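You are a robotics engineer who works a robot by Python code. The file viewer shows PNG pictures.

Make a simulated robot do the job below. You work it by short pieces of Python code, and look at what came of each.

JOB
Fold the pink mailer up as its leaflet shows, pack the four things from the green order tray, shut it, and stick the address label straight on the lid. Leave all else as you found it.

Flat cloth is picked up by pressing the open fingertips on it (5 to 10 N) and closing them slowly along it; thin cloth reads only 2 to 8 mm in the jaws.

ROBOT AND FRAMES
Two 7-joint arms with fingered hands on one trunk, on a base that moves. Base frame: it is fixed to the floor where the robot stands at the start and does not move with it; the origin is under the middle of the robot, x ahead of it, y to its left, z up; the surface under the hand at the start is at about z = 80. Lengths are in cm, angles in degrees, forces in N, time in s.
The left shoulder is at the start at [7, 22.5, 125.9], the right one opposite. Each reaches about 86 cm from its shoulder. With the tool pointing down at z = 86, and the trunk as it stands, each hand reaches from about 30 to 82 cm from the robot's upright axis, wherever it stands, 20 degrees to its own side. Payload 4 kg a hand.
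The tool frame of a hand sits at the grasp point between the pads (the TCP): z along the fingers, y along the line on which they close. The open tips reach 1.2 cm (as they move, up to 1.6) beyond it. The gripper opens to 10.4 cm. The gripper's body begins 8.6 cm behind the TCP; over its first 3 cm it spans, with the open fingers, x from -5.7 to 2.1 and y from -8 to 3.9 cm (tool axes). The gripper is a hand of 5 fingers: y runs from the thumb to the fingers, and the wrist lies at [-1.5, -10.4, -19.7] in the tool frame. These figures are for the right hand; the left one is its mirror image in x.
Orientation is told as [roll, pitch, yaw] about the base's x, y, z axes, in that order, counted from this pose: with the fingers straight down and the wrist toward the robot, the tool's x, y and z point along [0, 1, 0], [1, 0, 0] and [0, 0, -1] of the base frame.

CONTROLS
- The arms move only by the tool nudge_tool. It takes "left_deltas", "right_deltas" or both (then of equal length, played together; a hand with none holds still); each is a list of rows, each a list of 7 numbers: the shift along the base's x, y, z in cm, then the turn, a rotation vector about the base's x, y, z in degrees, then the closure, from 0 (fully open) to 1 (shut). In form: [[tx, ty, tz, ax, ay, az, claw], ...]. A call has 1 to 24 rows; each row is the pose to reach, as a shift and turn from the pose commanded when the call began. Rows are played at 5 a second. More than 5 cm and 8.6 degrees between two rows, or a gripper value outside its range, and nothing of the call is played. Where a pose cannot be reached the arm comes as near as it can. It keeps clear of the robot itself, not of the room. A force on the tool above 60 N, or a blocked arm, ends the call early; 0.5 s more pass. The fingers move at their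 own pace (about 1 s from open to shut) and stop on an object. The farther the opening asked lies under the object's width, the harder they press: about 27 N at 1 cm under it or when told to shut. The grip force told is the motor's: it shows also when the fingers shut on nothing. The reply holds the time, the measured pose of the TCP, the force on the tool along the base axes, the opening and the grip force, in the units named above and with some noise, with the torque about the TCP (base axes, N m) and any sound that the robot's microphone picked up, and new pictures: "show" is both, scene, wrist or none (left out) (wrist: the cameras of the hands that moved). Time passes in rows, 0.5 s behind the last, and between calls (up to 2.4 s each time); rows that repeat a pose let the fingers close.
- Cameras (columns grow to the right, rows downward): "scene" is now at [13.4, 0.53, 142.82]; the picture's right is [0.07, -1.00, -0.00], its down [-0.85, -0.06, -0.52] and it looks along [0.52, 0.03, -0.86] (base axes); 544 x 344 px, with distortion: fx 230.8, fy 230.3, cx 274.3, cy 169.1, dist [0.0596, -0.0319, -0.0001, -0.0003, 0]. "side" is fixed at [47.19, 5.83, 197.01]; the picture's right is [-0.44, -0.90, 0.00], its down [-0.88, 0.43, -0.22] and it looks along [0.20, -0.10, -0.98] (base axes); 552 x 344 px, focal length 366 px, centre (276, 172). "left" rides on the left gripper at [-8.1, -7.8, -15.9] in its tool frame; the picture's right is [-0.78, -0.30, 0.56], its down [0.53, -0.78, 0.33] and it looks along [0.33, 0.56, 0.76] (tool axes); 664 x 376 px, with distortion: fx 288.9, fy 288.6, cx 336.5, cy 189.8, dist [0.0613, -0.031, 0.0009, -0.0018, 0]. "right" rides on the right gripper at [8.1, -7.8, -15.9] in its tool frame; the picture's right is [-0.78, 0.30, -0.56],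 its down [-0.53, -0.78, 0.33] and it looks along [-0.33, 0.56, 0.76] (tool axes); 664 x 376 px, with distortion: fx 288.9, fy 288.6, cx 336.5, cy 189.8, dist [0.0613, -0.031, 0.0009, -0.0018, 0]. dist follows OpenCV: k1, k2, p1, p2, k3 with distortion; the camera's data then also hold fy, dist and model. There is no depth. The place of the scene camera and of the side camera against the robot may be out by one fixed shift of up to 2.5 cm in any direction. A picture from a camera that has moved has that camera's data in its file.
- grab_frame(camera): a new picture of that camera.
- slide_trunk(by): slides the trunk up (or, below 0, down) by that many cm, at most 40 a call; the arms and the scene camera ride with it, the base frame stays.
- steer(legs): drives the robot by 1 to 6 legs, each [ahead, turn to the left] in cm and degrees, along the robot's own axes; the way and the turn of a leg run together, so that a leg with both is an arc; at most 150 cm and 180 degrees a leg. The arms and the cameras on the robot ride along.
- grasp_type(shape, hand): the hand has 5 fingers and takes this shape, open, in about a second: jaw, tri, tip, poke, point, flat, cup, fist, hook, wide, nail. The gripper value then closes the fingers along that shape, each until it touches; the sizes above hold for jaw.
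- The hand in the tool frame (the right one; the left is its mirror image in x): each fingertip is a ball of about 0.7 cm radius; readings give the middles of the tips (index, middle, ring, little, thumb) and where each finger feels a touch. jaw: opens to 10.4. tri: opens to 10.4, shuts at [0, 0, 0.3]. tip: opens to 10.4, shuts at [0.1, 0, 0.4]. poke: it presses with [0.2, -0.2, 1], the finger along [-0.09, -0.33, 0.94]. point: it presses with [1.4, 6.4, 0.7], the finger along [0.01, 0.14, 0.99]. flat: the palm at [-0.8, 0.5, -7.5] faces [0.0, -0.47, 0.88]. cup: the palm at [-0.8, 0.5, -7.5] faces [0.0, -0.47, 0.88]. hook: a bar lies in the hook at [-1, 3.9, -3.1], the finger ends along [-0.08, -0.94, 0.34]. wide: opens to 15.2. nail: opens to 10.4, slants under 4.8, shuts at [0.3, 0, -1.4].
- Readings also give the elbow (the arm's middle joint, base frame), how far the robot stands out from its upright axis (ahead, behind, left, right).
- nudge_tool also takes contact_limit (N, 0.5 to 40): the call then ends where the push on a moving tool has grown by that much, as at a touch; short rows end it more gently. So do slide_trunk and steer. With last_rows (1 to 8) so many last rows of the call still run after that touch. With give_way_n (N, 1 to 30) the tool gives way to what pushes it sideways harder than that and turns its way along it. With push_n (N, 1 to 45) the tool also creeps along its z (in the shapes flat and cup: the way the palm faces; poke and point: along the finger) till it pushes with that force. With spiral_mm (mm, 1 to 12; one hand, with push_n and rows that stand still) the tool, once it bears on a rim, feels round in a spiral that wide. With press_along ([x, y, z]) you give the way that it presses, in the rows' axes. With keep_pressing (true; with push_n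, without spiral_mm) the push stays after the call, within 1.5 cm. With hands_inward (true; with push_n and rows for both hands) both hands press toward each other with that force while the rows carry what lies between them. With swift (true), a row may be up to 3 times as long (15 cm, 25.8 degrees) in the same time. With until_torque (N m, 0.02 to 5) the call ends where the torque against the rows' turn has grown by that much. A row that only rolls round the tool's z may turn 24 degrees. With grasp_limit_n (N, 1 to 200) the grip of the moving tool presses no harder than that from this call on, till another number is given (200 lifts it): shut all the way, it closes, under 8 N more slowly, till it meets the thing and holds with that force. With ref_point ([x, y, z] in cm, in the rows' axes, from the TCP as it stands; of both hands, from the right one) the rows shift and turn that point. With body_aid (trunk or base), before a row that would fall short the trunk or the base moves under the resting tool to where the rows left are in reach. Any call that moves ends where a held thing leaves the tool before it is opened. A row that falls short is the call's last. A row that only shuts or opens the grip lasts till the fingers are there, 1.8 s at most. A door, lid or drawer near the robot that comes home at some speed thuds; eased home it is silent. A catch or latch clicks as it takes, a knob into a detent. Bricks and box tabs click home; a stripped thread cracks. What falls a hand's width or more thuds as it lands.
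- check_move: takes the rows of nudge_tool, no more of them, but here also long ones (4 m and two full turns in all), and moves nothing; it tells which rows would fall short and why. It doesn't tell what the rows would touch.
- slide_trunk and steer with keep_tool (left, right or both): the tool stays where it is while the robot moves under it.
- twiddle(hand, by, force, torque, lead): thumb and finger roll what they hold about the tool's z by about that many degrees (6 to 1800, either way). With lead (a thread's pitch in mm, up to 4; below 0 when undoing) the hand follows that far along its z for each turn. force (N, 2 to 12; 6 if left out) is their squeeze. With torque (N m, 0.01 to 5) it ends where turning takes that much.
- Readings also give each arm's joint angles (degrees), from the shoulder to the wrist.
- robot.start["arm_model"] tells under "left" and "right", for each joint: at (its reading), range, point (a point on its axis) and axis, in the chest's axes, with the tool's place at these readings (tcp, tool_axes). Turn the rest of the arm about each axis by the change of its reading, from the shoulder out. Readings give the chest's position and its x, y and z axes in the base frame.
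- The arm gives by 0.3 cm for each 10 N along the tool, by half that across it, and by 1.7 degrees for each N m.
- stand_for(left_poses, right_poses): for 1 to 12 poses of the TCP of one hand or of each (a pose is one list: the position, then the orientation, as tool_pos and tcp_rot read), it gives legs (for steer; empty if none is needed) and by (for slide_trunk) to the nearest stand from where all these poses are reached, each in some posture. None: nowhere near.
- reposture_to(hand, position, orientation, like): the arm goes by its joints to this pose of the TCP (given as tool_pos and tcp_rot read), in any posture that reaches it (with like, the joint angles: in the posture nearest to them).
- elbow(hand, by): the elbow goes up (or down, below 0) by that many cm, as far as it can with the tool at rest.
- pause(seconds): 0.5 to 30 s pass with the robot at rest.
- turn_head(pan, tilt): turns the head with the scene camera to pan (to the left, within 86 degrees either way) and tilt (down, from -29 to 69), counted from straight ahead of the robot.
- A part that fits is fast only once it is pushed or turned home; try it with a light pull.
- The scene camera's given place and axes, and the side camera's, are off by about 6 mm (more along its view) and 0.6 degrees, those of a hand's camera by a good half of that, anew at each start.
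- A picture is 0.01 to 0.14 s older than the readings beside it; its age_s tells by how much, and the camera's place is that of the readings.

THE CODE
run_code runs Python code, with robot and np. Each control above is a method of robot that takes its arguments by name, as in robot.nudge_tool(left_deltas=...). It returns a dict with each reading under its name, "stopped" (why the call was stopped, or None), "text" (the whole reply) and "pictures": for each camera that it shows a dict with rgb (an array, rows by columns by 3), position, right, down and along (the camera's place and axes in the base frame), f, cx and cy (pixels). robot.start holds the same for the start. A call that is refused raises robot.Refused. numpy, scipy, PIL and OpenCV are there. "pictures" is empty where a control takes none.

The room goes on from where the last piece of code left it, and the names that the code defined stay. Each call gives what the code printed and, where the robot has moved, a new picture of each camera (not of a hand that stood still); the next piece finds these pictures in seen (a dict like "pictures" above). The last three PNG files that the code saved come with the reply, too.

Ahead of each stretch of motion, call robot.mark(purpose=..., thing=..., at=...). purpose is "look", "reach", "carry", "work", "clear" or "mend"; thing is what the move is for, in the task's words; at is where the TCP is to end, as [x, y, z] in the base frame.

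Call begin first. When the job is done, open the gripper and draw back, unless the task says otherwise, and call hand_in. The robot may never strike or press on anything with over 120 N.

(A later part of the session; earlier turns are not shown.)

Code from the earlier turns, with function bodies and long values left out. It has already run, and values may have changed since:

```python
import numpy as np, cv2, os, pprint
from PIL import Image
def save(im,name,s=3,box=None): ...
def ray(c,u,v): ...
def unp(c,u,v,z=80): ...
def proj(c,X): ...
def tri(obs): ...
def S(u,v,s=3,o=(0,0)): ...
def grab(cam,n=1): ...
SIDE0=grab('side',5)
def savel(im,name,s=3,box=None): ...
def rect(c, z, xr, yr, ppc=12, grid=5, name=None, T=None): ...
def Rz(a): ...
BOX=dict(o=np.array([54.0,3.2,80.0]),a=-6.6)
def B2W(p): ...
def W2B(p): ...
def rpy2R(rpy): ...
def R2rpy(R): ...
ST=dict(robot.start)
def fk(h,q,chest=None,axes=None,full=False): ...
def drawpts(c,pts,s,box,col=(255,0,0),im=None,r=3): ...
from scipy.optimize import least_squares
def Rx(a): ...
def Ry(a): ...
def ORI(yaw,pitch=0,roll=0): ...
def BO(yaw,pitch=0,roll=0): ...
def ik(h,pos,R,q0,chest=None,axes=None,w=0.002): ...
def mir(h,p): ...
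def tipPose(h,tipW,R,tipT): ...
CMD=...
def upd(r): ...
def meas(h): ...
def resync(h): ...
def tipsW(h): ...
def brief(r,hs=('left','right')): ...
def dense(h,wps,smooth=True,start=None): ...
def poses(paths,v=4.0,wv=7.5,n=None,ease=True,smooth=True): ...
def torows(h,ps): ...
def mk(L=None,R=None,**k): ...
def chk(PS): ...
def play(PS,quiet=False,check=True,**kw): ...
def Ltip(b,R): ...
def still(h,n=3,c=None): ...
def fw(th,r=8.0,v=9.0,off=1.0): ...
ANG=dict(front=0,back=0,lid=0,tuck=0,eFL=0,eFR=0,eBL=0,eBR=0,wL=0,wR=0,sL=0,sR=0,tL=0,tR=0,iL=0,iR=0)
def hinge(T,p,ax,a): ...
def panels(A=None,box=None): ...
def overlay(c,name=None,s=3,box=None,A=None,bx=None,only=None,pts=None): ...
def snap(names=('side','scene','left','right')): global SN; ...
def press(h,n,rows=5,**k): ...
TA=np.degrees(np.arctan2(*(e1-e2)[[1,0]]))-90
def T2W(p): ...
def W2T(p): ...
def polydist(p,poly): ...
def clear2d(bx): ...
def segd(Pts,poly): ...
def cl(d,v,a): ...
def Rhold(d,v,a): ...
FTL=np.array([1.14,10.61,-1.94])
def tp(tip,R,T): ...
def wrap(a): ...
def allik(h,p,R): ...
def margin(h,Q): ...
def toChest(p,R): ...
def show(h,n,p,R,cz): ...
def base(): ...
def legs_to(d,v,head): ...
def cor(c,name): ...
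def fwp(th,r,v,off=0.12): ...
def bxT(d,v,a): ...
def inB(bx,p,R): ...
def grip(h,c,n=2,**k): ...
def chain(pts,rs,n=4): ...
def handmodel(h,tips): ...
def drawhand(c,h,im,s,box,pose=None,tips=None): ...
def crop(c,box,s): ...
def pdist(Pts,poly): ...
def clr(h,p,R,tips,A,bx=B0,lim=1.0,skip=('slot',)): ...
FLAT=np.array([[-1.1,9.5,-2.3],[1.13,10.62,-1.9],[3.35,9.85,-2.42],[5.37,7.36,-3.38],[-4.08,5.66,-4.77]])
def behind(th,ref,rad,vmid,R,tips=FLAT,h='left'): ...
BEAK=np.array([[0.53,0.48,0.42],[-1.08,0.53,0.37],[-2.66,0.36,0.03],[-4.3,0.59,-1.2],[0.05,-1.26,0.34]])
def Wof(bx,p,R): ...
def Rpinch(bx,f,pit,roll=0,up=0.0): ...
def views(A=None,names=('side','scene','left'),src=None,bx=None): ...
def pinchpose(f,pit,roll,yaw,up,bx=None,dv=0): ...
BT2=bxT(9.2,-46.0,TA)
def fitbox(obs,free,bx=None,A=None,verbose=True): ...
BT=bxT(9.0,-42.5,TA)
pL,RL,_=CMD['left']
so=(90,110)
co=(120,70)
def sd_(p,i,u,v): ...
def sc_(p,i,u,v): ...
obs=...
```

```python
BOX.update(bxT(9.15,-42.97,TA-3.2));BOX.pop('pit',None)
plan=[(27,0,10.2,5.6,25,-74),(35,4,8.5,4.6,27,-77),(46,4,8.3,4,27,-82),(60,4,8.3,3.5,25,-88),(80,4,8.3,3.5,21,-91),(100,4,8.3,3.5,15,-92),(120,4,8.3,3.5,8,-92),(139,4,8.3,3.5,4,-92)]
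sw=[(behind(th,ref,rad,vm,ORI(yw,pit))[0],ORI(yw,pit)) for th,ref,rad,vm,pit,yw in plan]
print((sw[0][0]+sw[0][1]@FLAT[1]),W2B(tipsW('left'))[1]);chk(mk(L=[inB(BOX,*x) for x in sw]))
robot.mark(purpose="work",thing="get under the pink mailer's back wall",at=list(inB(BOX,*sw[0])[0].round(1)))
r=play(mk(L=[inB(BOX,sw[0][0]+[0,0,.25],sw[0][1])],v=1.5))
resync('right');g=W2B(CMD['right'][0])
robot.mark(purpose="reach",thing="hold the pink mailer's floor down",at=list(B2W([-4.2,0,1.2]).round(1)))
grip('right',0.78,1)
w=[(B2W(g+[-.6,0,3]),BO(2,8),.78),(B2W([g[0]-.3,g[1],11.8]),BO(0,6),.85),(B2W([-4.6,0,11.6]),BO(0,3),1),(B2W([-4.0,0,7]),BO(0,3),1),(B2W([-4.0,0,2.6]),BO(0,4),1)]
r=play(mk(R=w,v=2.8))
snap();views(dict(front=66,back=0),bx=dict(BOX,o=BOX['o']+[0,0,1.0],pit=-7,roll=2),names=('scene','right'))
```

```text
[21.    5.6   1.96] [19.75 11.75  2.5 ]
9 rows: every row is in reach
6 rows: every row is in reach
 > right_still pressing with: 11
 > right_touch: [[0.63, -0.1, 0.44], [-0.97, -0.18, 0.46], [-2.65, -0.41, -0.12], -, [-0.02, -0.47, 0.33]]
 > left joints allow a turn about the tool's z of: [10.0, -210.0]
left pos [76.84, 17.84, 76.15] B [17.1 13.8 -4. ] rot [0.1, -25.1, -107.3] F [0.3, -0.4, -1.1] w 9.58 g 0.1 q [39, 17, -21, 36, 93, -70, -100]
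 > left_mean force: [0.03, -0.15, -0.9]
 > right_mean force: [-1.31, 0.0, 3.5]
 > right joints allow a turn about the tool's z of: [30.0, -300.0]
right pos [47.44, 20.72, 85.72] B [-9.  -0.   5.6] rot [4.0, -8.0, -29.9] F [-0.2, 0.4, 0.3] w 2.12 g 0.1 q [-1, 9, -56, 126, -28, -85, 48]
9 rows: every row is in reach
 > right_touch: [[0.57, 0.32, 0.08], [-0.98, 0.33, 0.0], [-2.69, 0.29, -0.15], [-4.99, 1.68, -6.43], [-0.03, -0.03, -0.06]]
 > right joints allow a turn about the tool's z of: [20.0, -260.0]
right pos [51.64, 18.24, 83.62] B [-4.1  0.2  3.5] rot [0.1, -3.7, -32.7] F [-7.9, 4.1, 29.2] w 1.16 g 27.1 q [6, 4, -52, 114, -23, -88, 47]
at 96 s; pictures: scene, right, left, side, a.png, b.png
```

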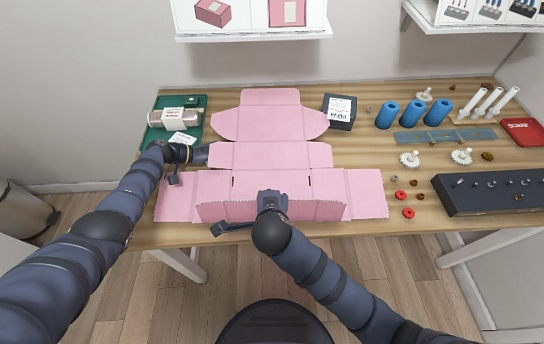

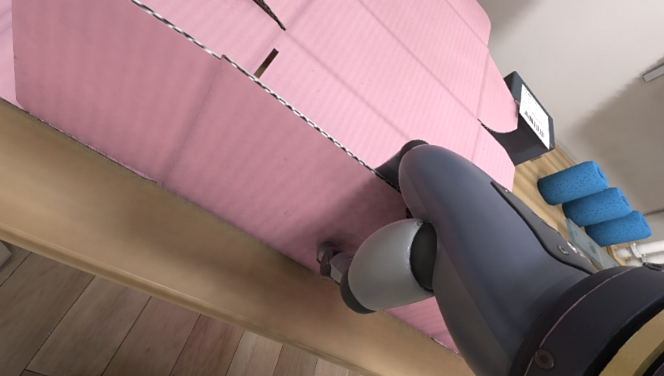

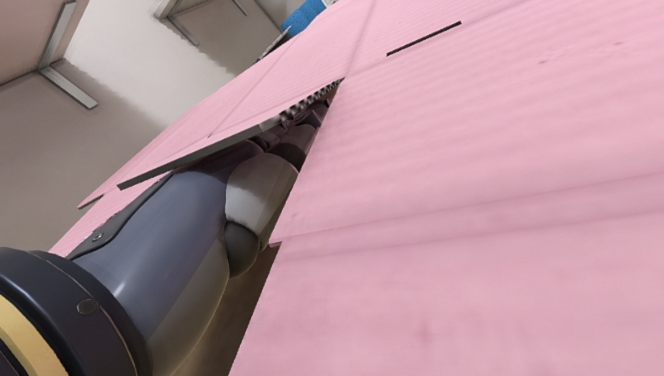

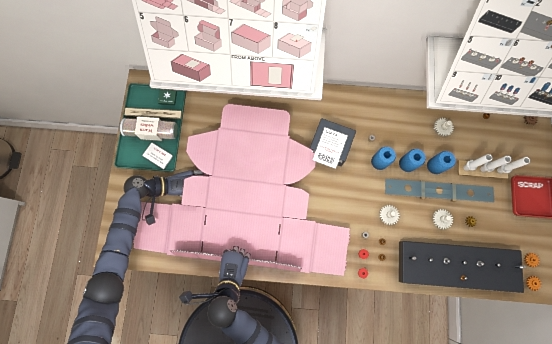

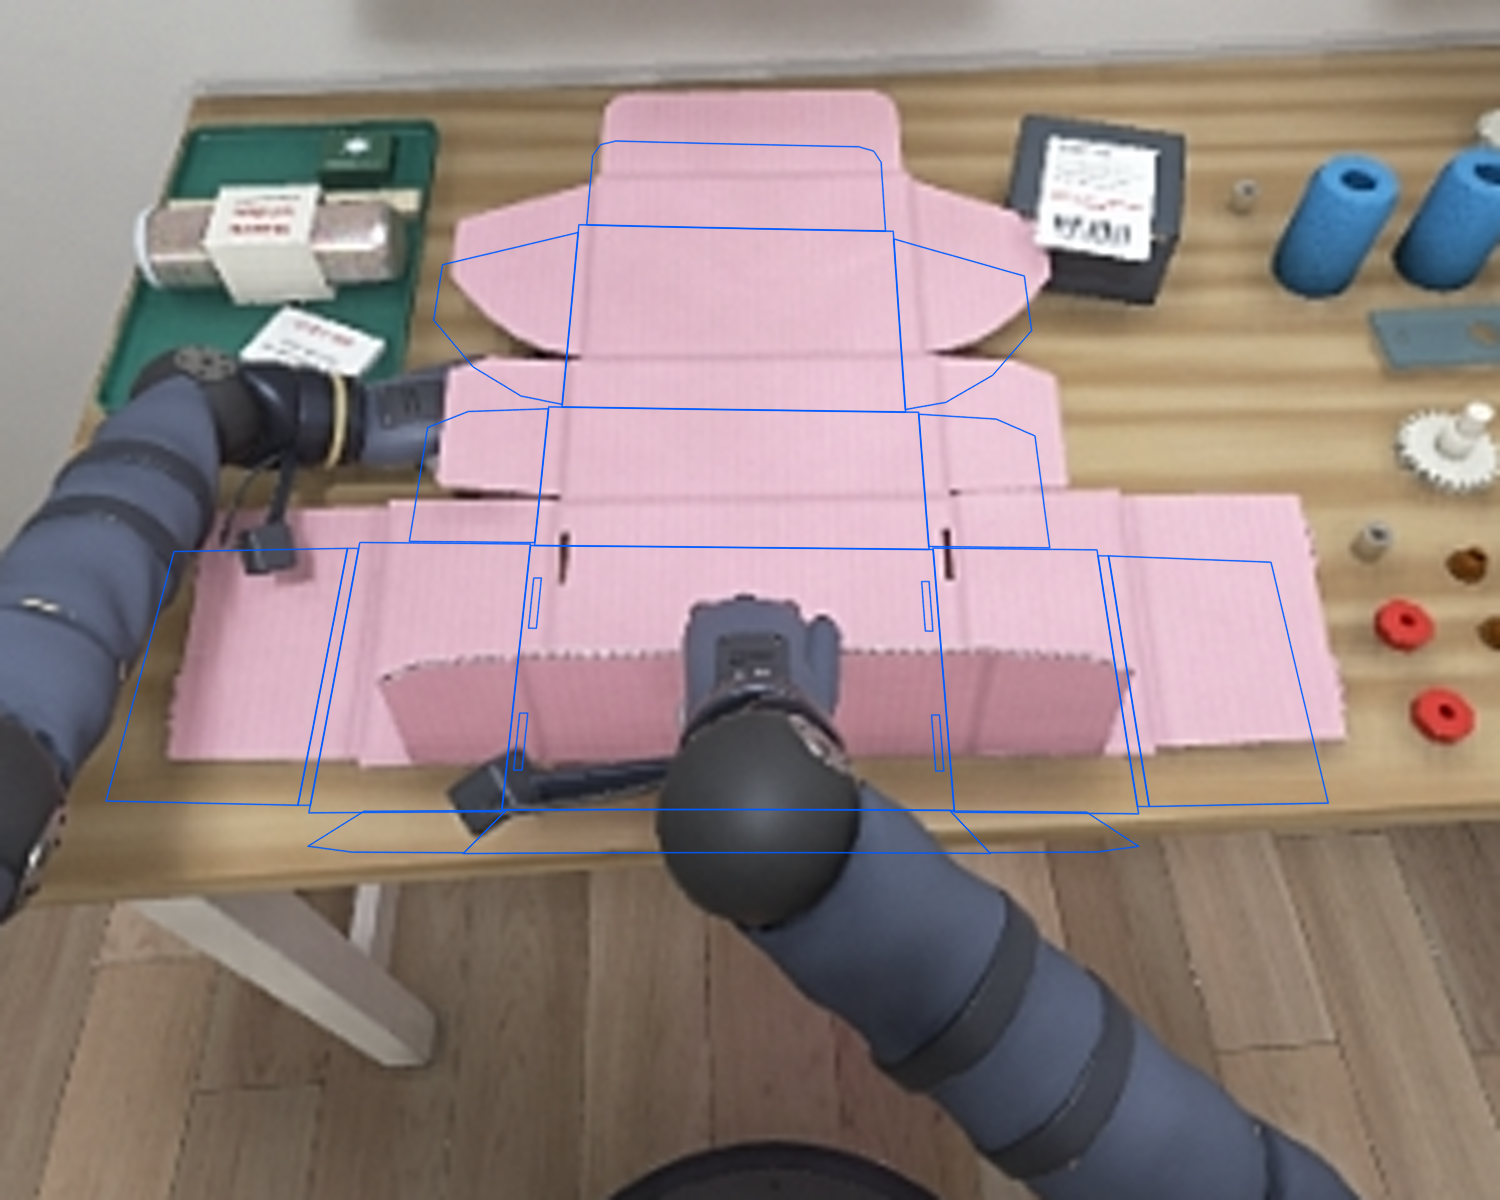

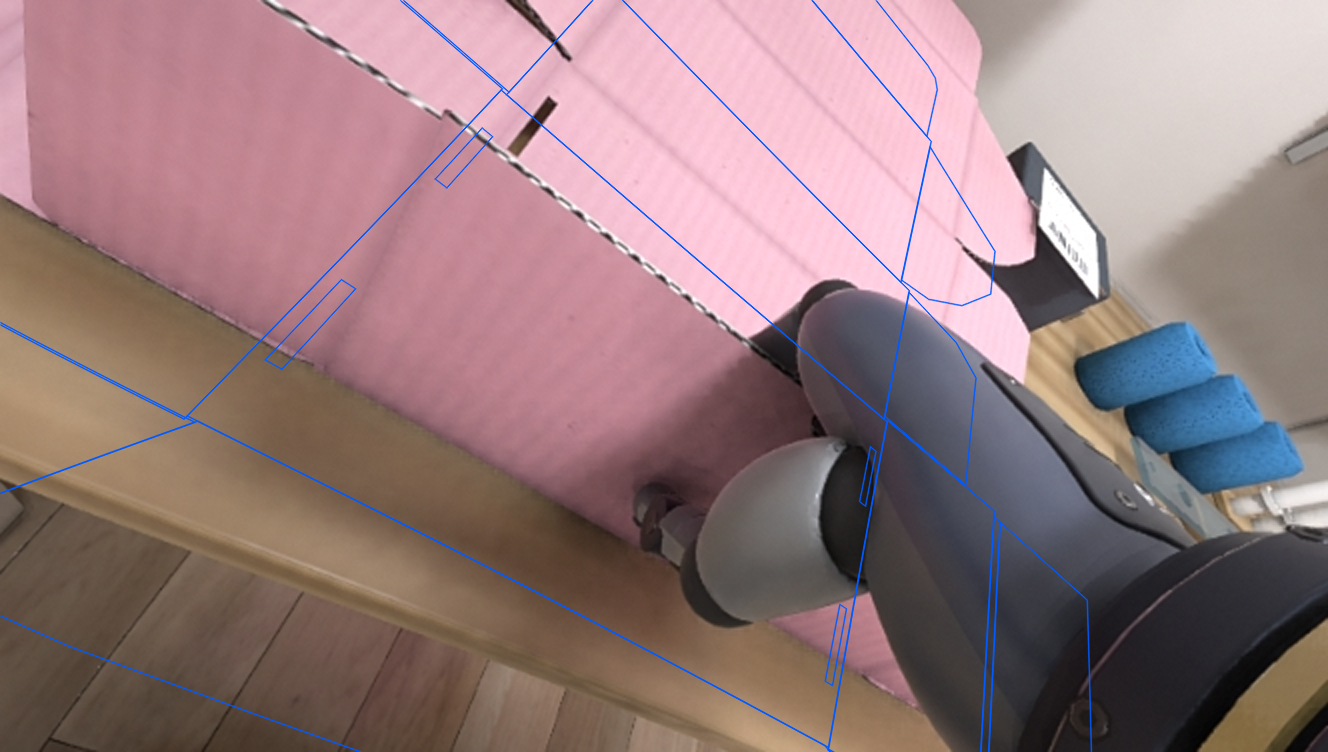

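```python
snap()
b=(295,110,365,180)
Image.fromarray(np.hstack([crop(SIDE0,b,10),crop(grab('side',4),b,10)])).save('a.png')
save(grab('scene',4)['rgb'],'b.png',12,(300,85,370,145))
save(SN['right']['rgb'],'c.png',8,(470,55,580,175))
print(ST['right_wrist_force'],ST['right_fingertips'])
```

```text
[-7.9, 4.1, 29.2] [[0.68, 0.67, 0.27], [-1.02, 0.83, 0.1], [-2.73, 0.8, -0.09], [-4.17, 1.49, -1.18], [0.04, -0.47, -0.06]]
at 96 s; pictures: a.png, b.png, c.png
```

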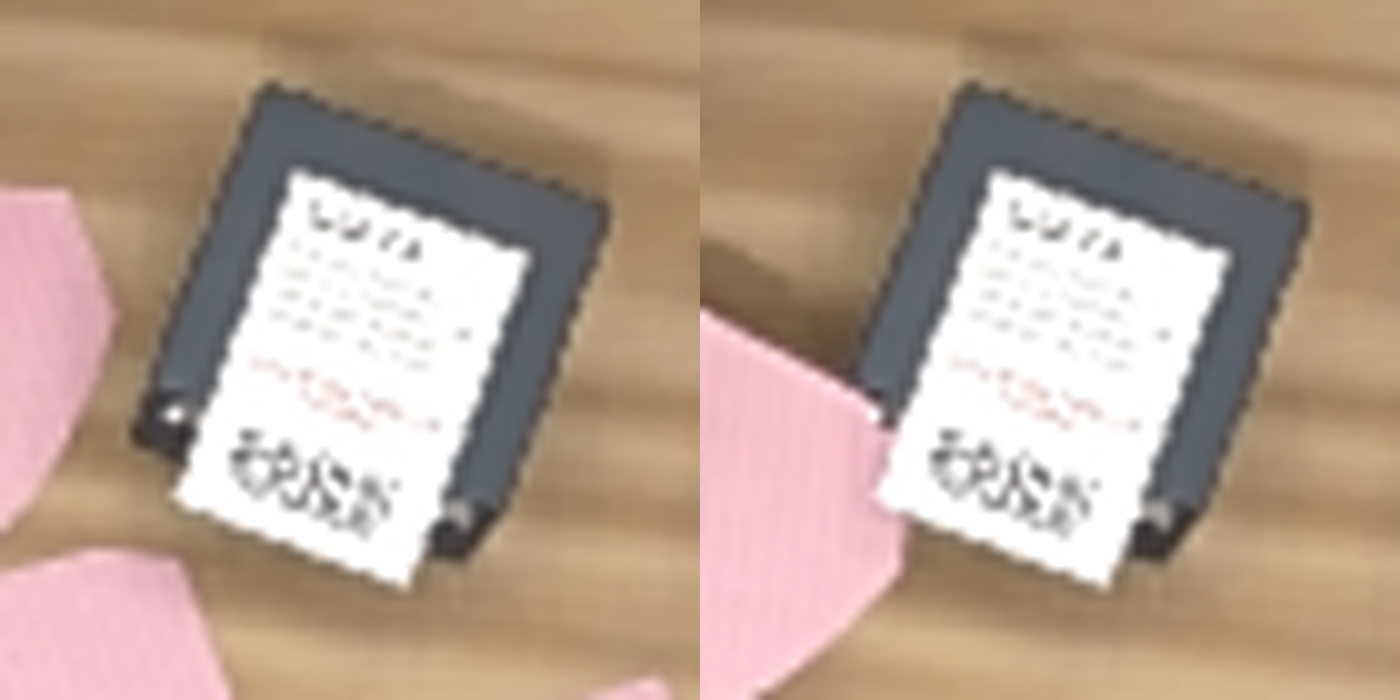

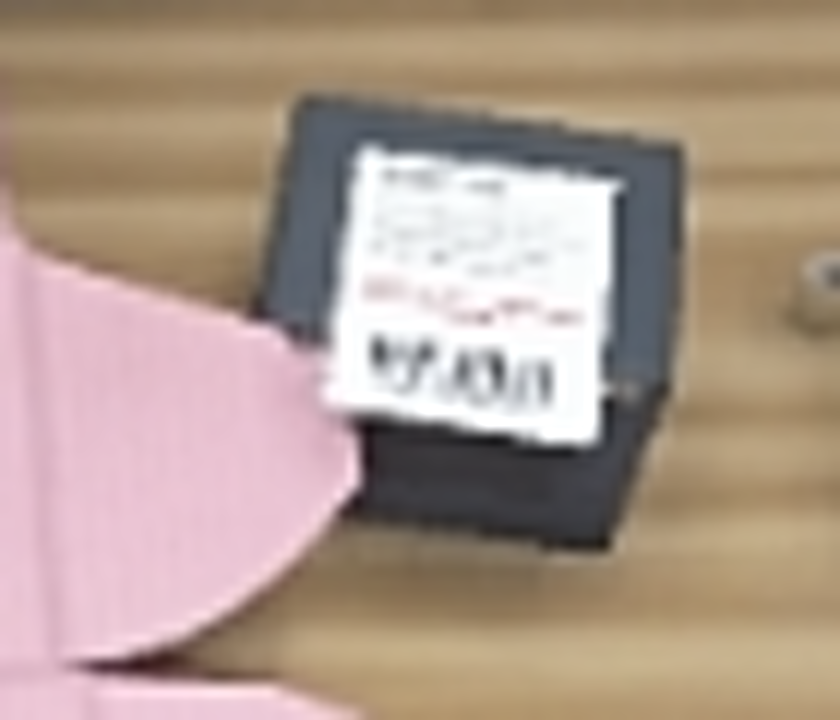

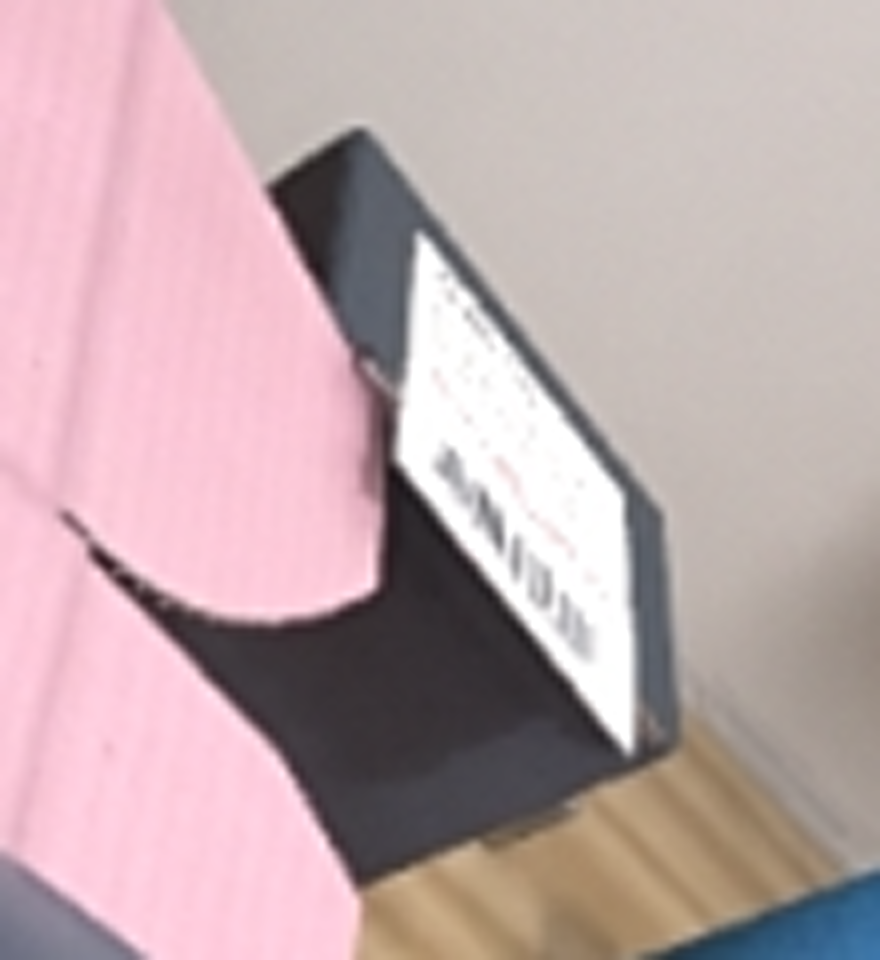

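```python
obs=[sc_('slotLb','c',564,559),sc_('slotRb','c',948,554),sc_('iL',1,168,757),sc_('iR',2,1298,495),sc_('iR',1,1347,738),sc_('sL',2,390,500),sc_('sR',2,1118,490),sc_('lid',2,592,175),sc_('lid',3,910,175),sc_('wL',4,457,222),sc_('front',2,519,655),sc_('front',3,991,650),
 ('right','slotLb','c',*S(533,126,2)),('right','front',2,*S(446,112,2)),('side','iR',2,349.5,227.5),('side','iR',1,345,275),('side','iL',1,133,247.5),('side','slotLb','c',206,221),('side','slotRb','c',280,226)]
b,a=fitbox(obs,['x','y','z','a','pit','back','lid','front'],dict(BOX,o=B2W([3,-1,1]),pit=-10),dict(back=0,front=95))
print(W2T(meas('right')[0]),W2T(CMD['right'][0]))
```

```text
T [ 12.13 -44.64   1.67] yaw-TA -2.7 {'pit': np.float64(-12.1)} {'back': np.float64(-1.8), 'lid': np.float64(-1.1), 'front': np.float64(109.8)} res [0.2 0.2 0.3 0.3 0.1 0.1 0.1 0.1 0.2 0.1 0.2 0.3 0.4 0.4 0.1 0.3 0.2 0.4 1. ]
[  5.05 -42.52   3.62] [  5.16 -42.75   2.75]
at 96 s; pictures: none, as the robot has not moved
```

```python
resync('right');pL,RL,_=CMD['left'];Rb=ORI(TA+1,7)
robot.mark(purpose="mend",thing="pink mailer, back from the dispenser",at=list(T2W([0.2,-40.2,3.7]).round(1)))
r=play(mk(L=[(pL+Rz(TA)@[0,0.3,0],),(pL+Rz(TA)@[0,2.6,0],)],R=[(T2W([3.8,-42.3,3.95]),),(T2W([0.2,-40.3,3.8]),Rb)],v=1.2))
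robot.mark(purpose="reach",thing="hold the pink mailer's floor down",at=list(T2W([5,-42,1.2]).round(1)))
grip('right',0.6,1)
r=play(mk(R=[(T2W([-0.8,-40.4,8]),ORI(TA-1,12),.5),(T2W([-2.6,-40.7,13.2]),ORI(TA-2,8),.5),(T2W([-1.5,-41,14.2]),ORI(TA-2,5),.6)],v=2.8))
snap();BOX.update(bxT(8.7,-42.3,TA-2.7))
views(dict(front=72,back=0),bx=dict(BOX,o=BOX['o']+[0,0,1.5],pit=-11,roll=2),names=('scene','right','side'))
```

```text
6 rows: every row is in reach
 > right_touch: [[0.71, 0.63, 0.45], [-0.72, 0.69, 0.79], [-2.69, 0.46, 0.06], -, [-0.1, 0.15, -0.19]]
 > left joints allow a turn about the tool's z of: [10.0, -210.0]
 > right joints allow a turn about the tool's z of: [30.0, -280.0]
left pos [78.44, 19.85, 76.24] B [17.3 16.4 -3.9] rot [0.2, -25.2, -107.9] F [0.9, 0.8, -1.5] w 0.0 g 0.0 q [41, 18, -20, 31, 94, -72, -103]
right pos [48.85, 21.94, 83.21] B [-8.5  1.8  3.1] rot [0.0, -8.1, -30.7] F [-0.2, -4.2, 12.4] w 0.98 g 27.2 q [1, 5, -59, 117, -33, -86, 51]
 > left_mean force: [0.04, 0.18, -0.91]
 > right_mean force: [0.07, -0.01, 0.81]
 > right joints allow a turn about the tool's z of: [20.0, -280.0]
right pos [49.16, 21.89, 83.38] B [-8.2  1.9  3.2] rot [0.2, -8.4, -30.7] F [-0.3, 0.6, -0.7] w 4.2 g 0.1 q [1, 5, -59, 117, -33, -85, 51]
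6 rows: every row is in reach
 > right joints allow a turn about the tool's z of: [10.0, -290.0]
right pos [46.93, 22.38, 93.01] B [-10.3   1.1  12.9] rot [-0.1, -4.7, -33.3] F [-0.1, -0.8, -0.1] w 4.16 g 0.1 q [8, -1, -61, 130, -32, -110, 44]
at 102 s; pictures: scene, right, left, side, a.png, b.png, c.png
```

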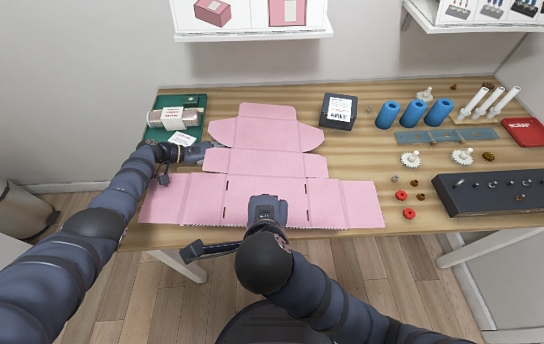

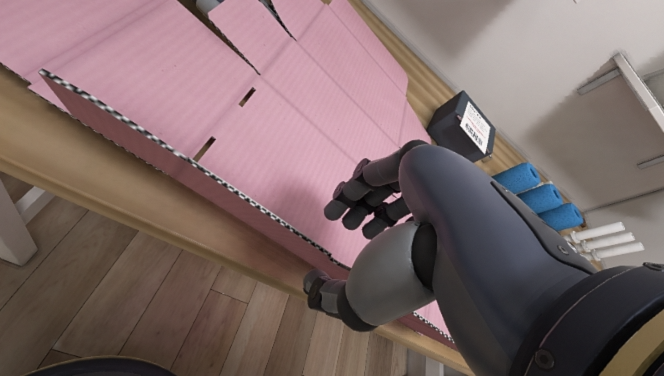

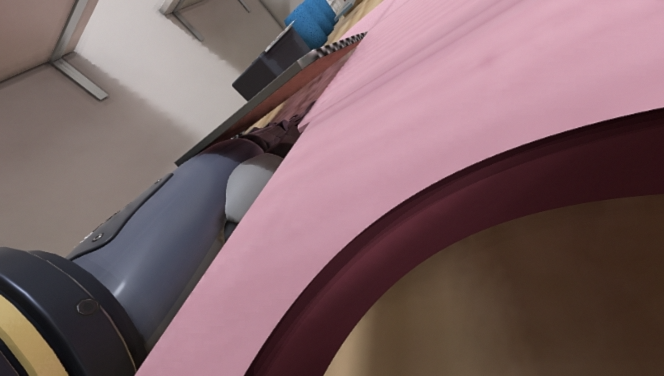

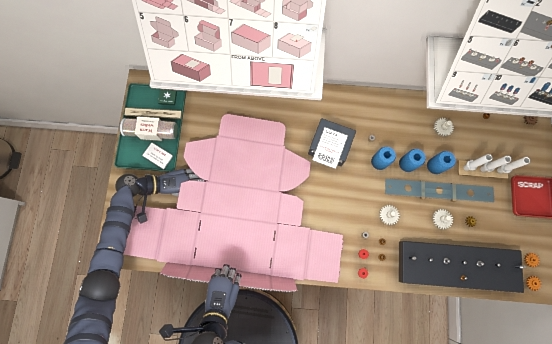

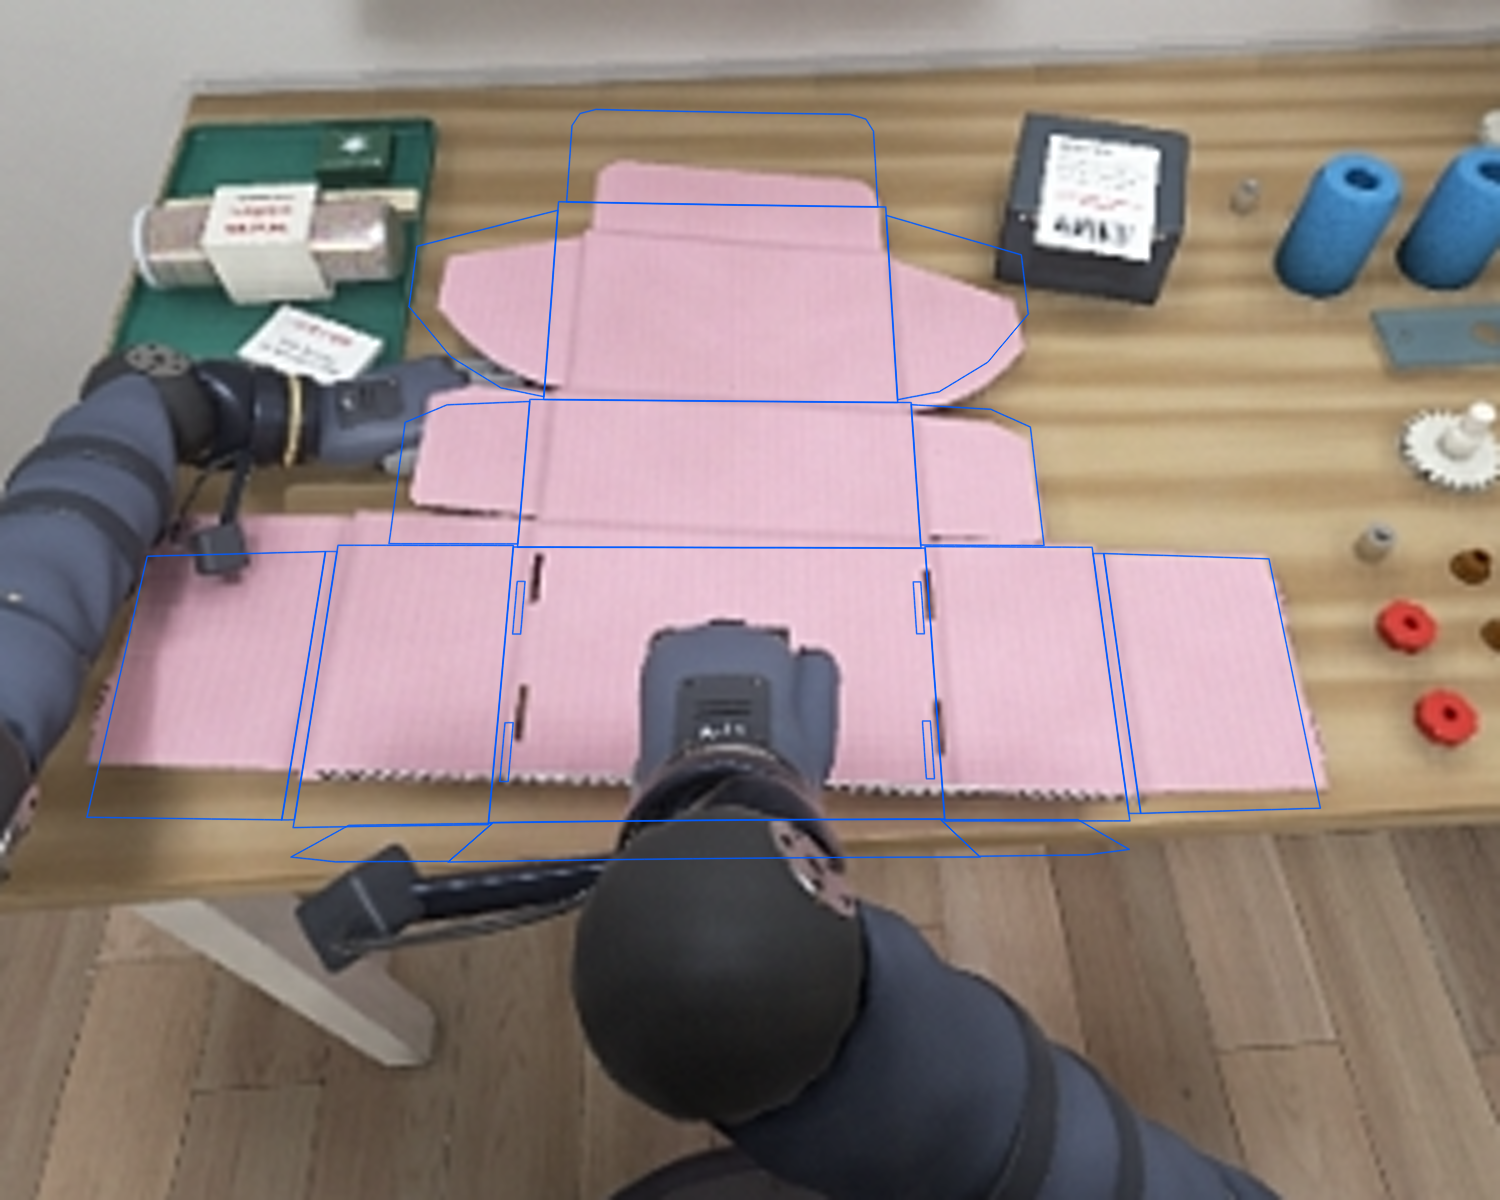

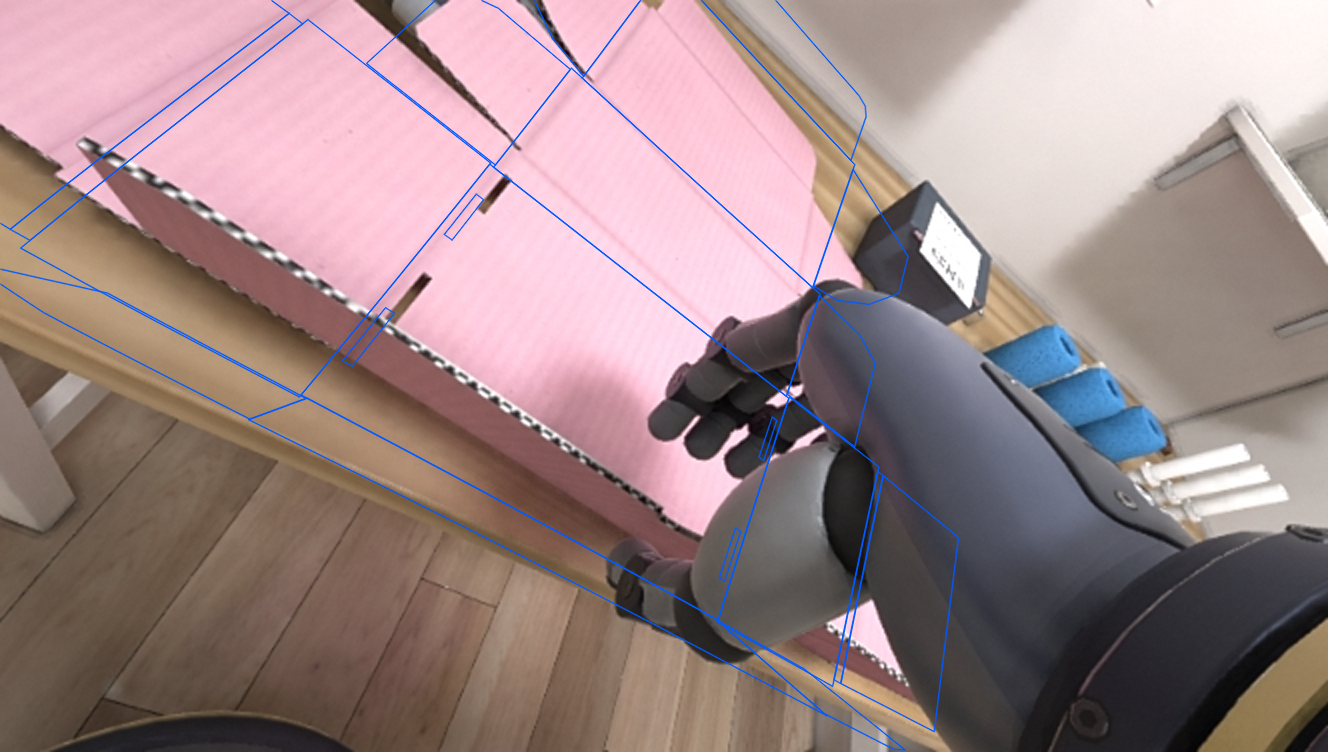

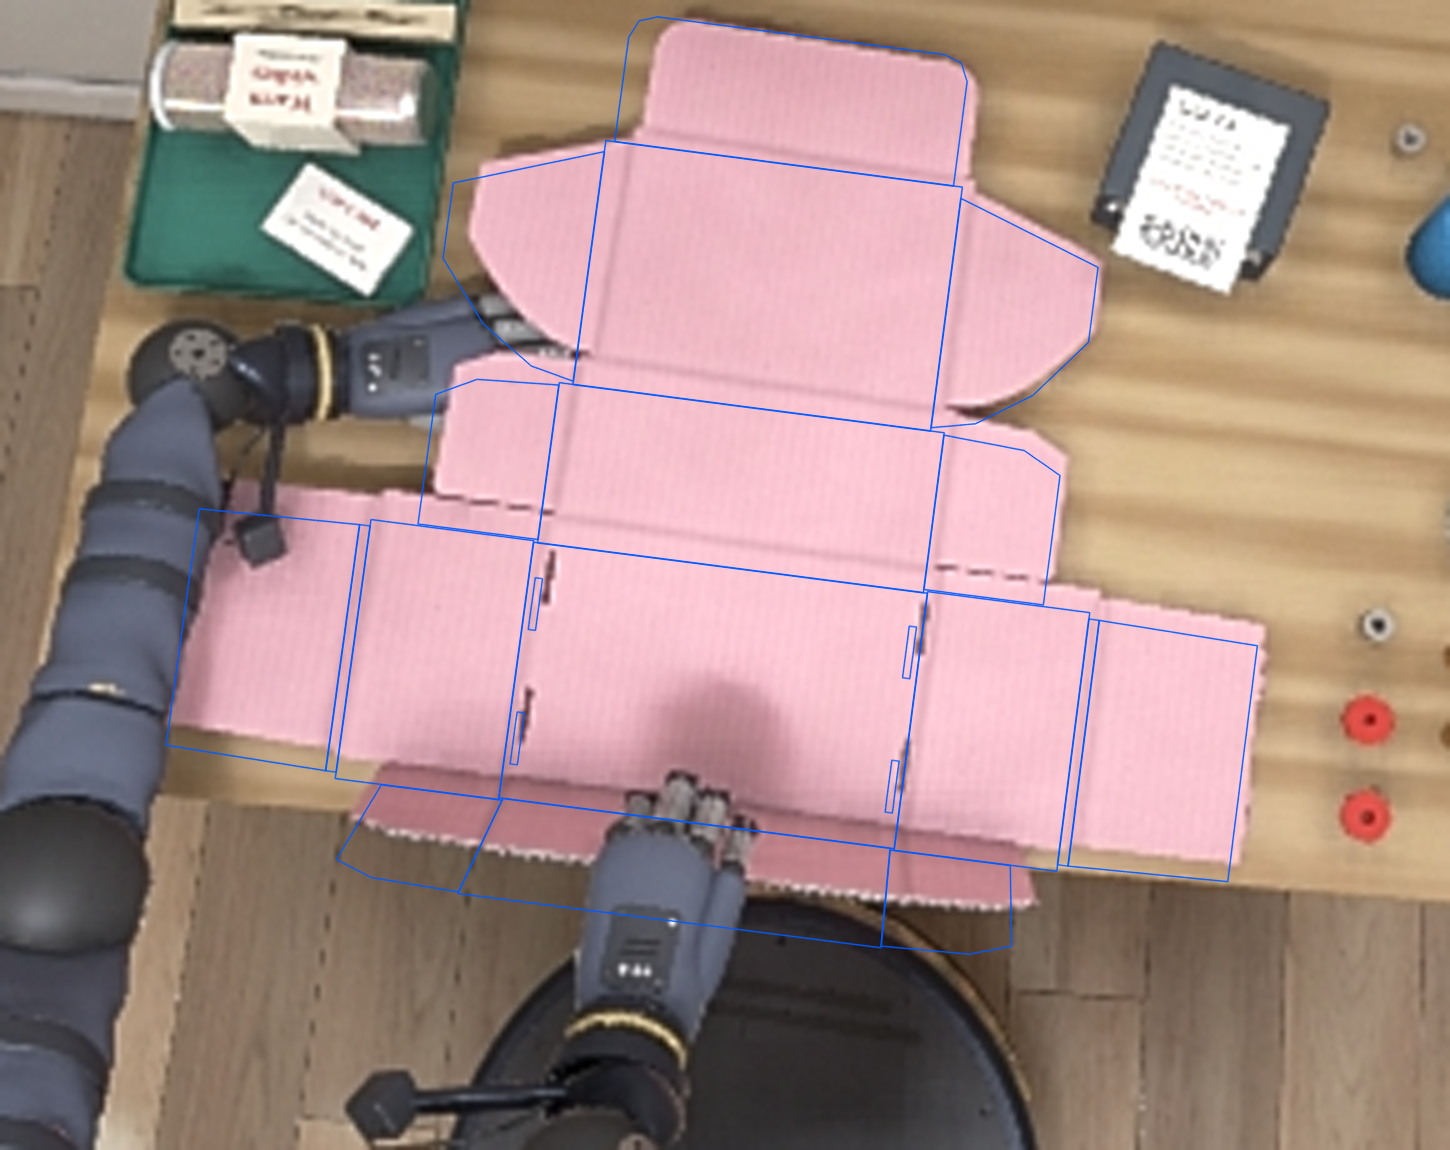

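```python
print('FTL',FTL,'FLAT',FLAT,'BEAK',BEAK)
for x in sw: print(np.round(x[0],1),np.round(R2rpy(x[1]),1))
```

```text
FTL [ 1.14 10.61 -1.94] FLAT [[-1.1   9.5  -2.3 ]
 [ 1.13 10.62 -1.9 ]
 [ 3.35  9.85 -2.42]
 [ 5.37  7.36 -3.38]
 [-4.08  5.66 -4.77]] BEAK [[ 0.53  0.48  0.42]
 [-1.08  0.53  0.37]
 [-2.66  0.36  0.03]
 [-4.3   0.59 -1.2 ]
 [ 0.05 -1.26  0.34]]
[17.5 13.8 -4.3] [  0. -25. -74.]
[18.8 12.7 -2.5] [  0. -27. -77.]
[18.  12.4 -1.3] [  0. -27. -82.]
[16.9 12.3  0.2] [  0. -25. -88.]
[14.5 12.8  1.8] [  0. -21. -91.]
[11.7 13.3  2.5] [  0. -15. -92.]
[ 8.9 13.8  2.5] [  0.  -8. -92.]
[ 6.6 14.   1.3] [  0.  -4. -92.]
at 102 s; pictures: none, as the robot has not moved
```

```python
snap()
BOX=bxT(10.2,-42.9,TA-2.5)
views(names=('side','scene','left'))
print(ST['text'])
```

```text
time: 0.0
left_tool_pos: [46.08, 11.13, 100.99]
left_tcp_rot: [0.0, 0.0, 0.0]
left_wrist_force: [-0.6, 0.6, -0.1]
left_moment: [-0.03, -0.01, -0.01]
left_gripper_width: 10.36
left_grasp_force: 0.0
left_shape: jaw
left_fingertips: [[-0.59, 5.75, 0.26], [1.07, 5.92, 0.36], [2.75, 5.97, 0.0], [4.24, 5.76, -1.93], [-0.02, -5.85, 0.14]]
left_joint angles: [22.4, 5.5, -24.8, 130.2, -1.3, -114.7, 24.7]
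left_elbow: [21.47, 24.77, 96.34]
right_tool_pos: [50.89, -34.13, 102.1]
right_tcp_rot: [-0.1, 0.0, -0.1]
right_wrist_force: [0.6, -0.1, 0.3]
right_moment: [0.04, -0.03, -0.02]
right_gripper_width: 10.36
right_grasp_force: 0.0
right_shape: jaw
right_fingertips: [[0.63, 5.82, 0.32], [-1.06, 5.91, 0.36], [-2.82, 5.9, 0.11], [-4.33, 5.71, -1.91], [0.03, -5.88, 0.2]]
right_joint angles: [35.4, 70.7, -34.2, 118.7, -126.1, 71.0, -139.3]
right_elbow: [15.22, -53.58, 117.0]
trunk travel left (down, up): [-75.4, 18.6]
robot x, y, heading: [-0.19, -0.03, 0.1]
stands out: [58.5, 27.0, 31.7, 61.0]
chest position: [-0.01, -0.13, 125.79]
chest axes: [[1.0, 0.0, -0.0002], [0.0, 1.0, 0.0001], [0.0002, -0.0001, 1.0]]
head pan, tilt: [3.7, 58.8]
at 102 s; pictures: a.png, b.png, c.png
```

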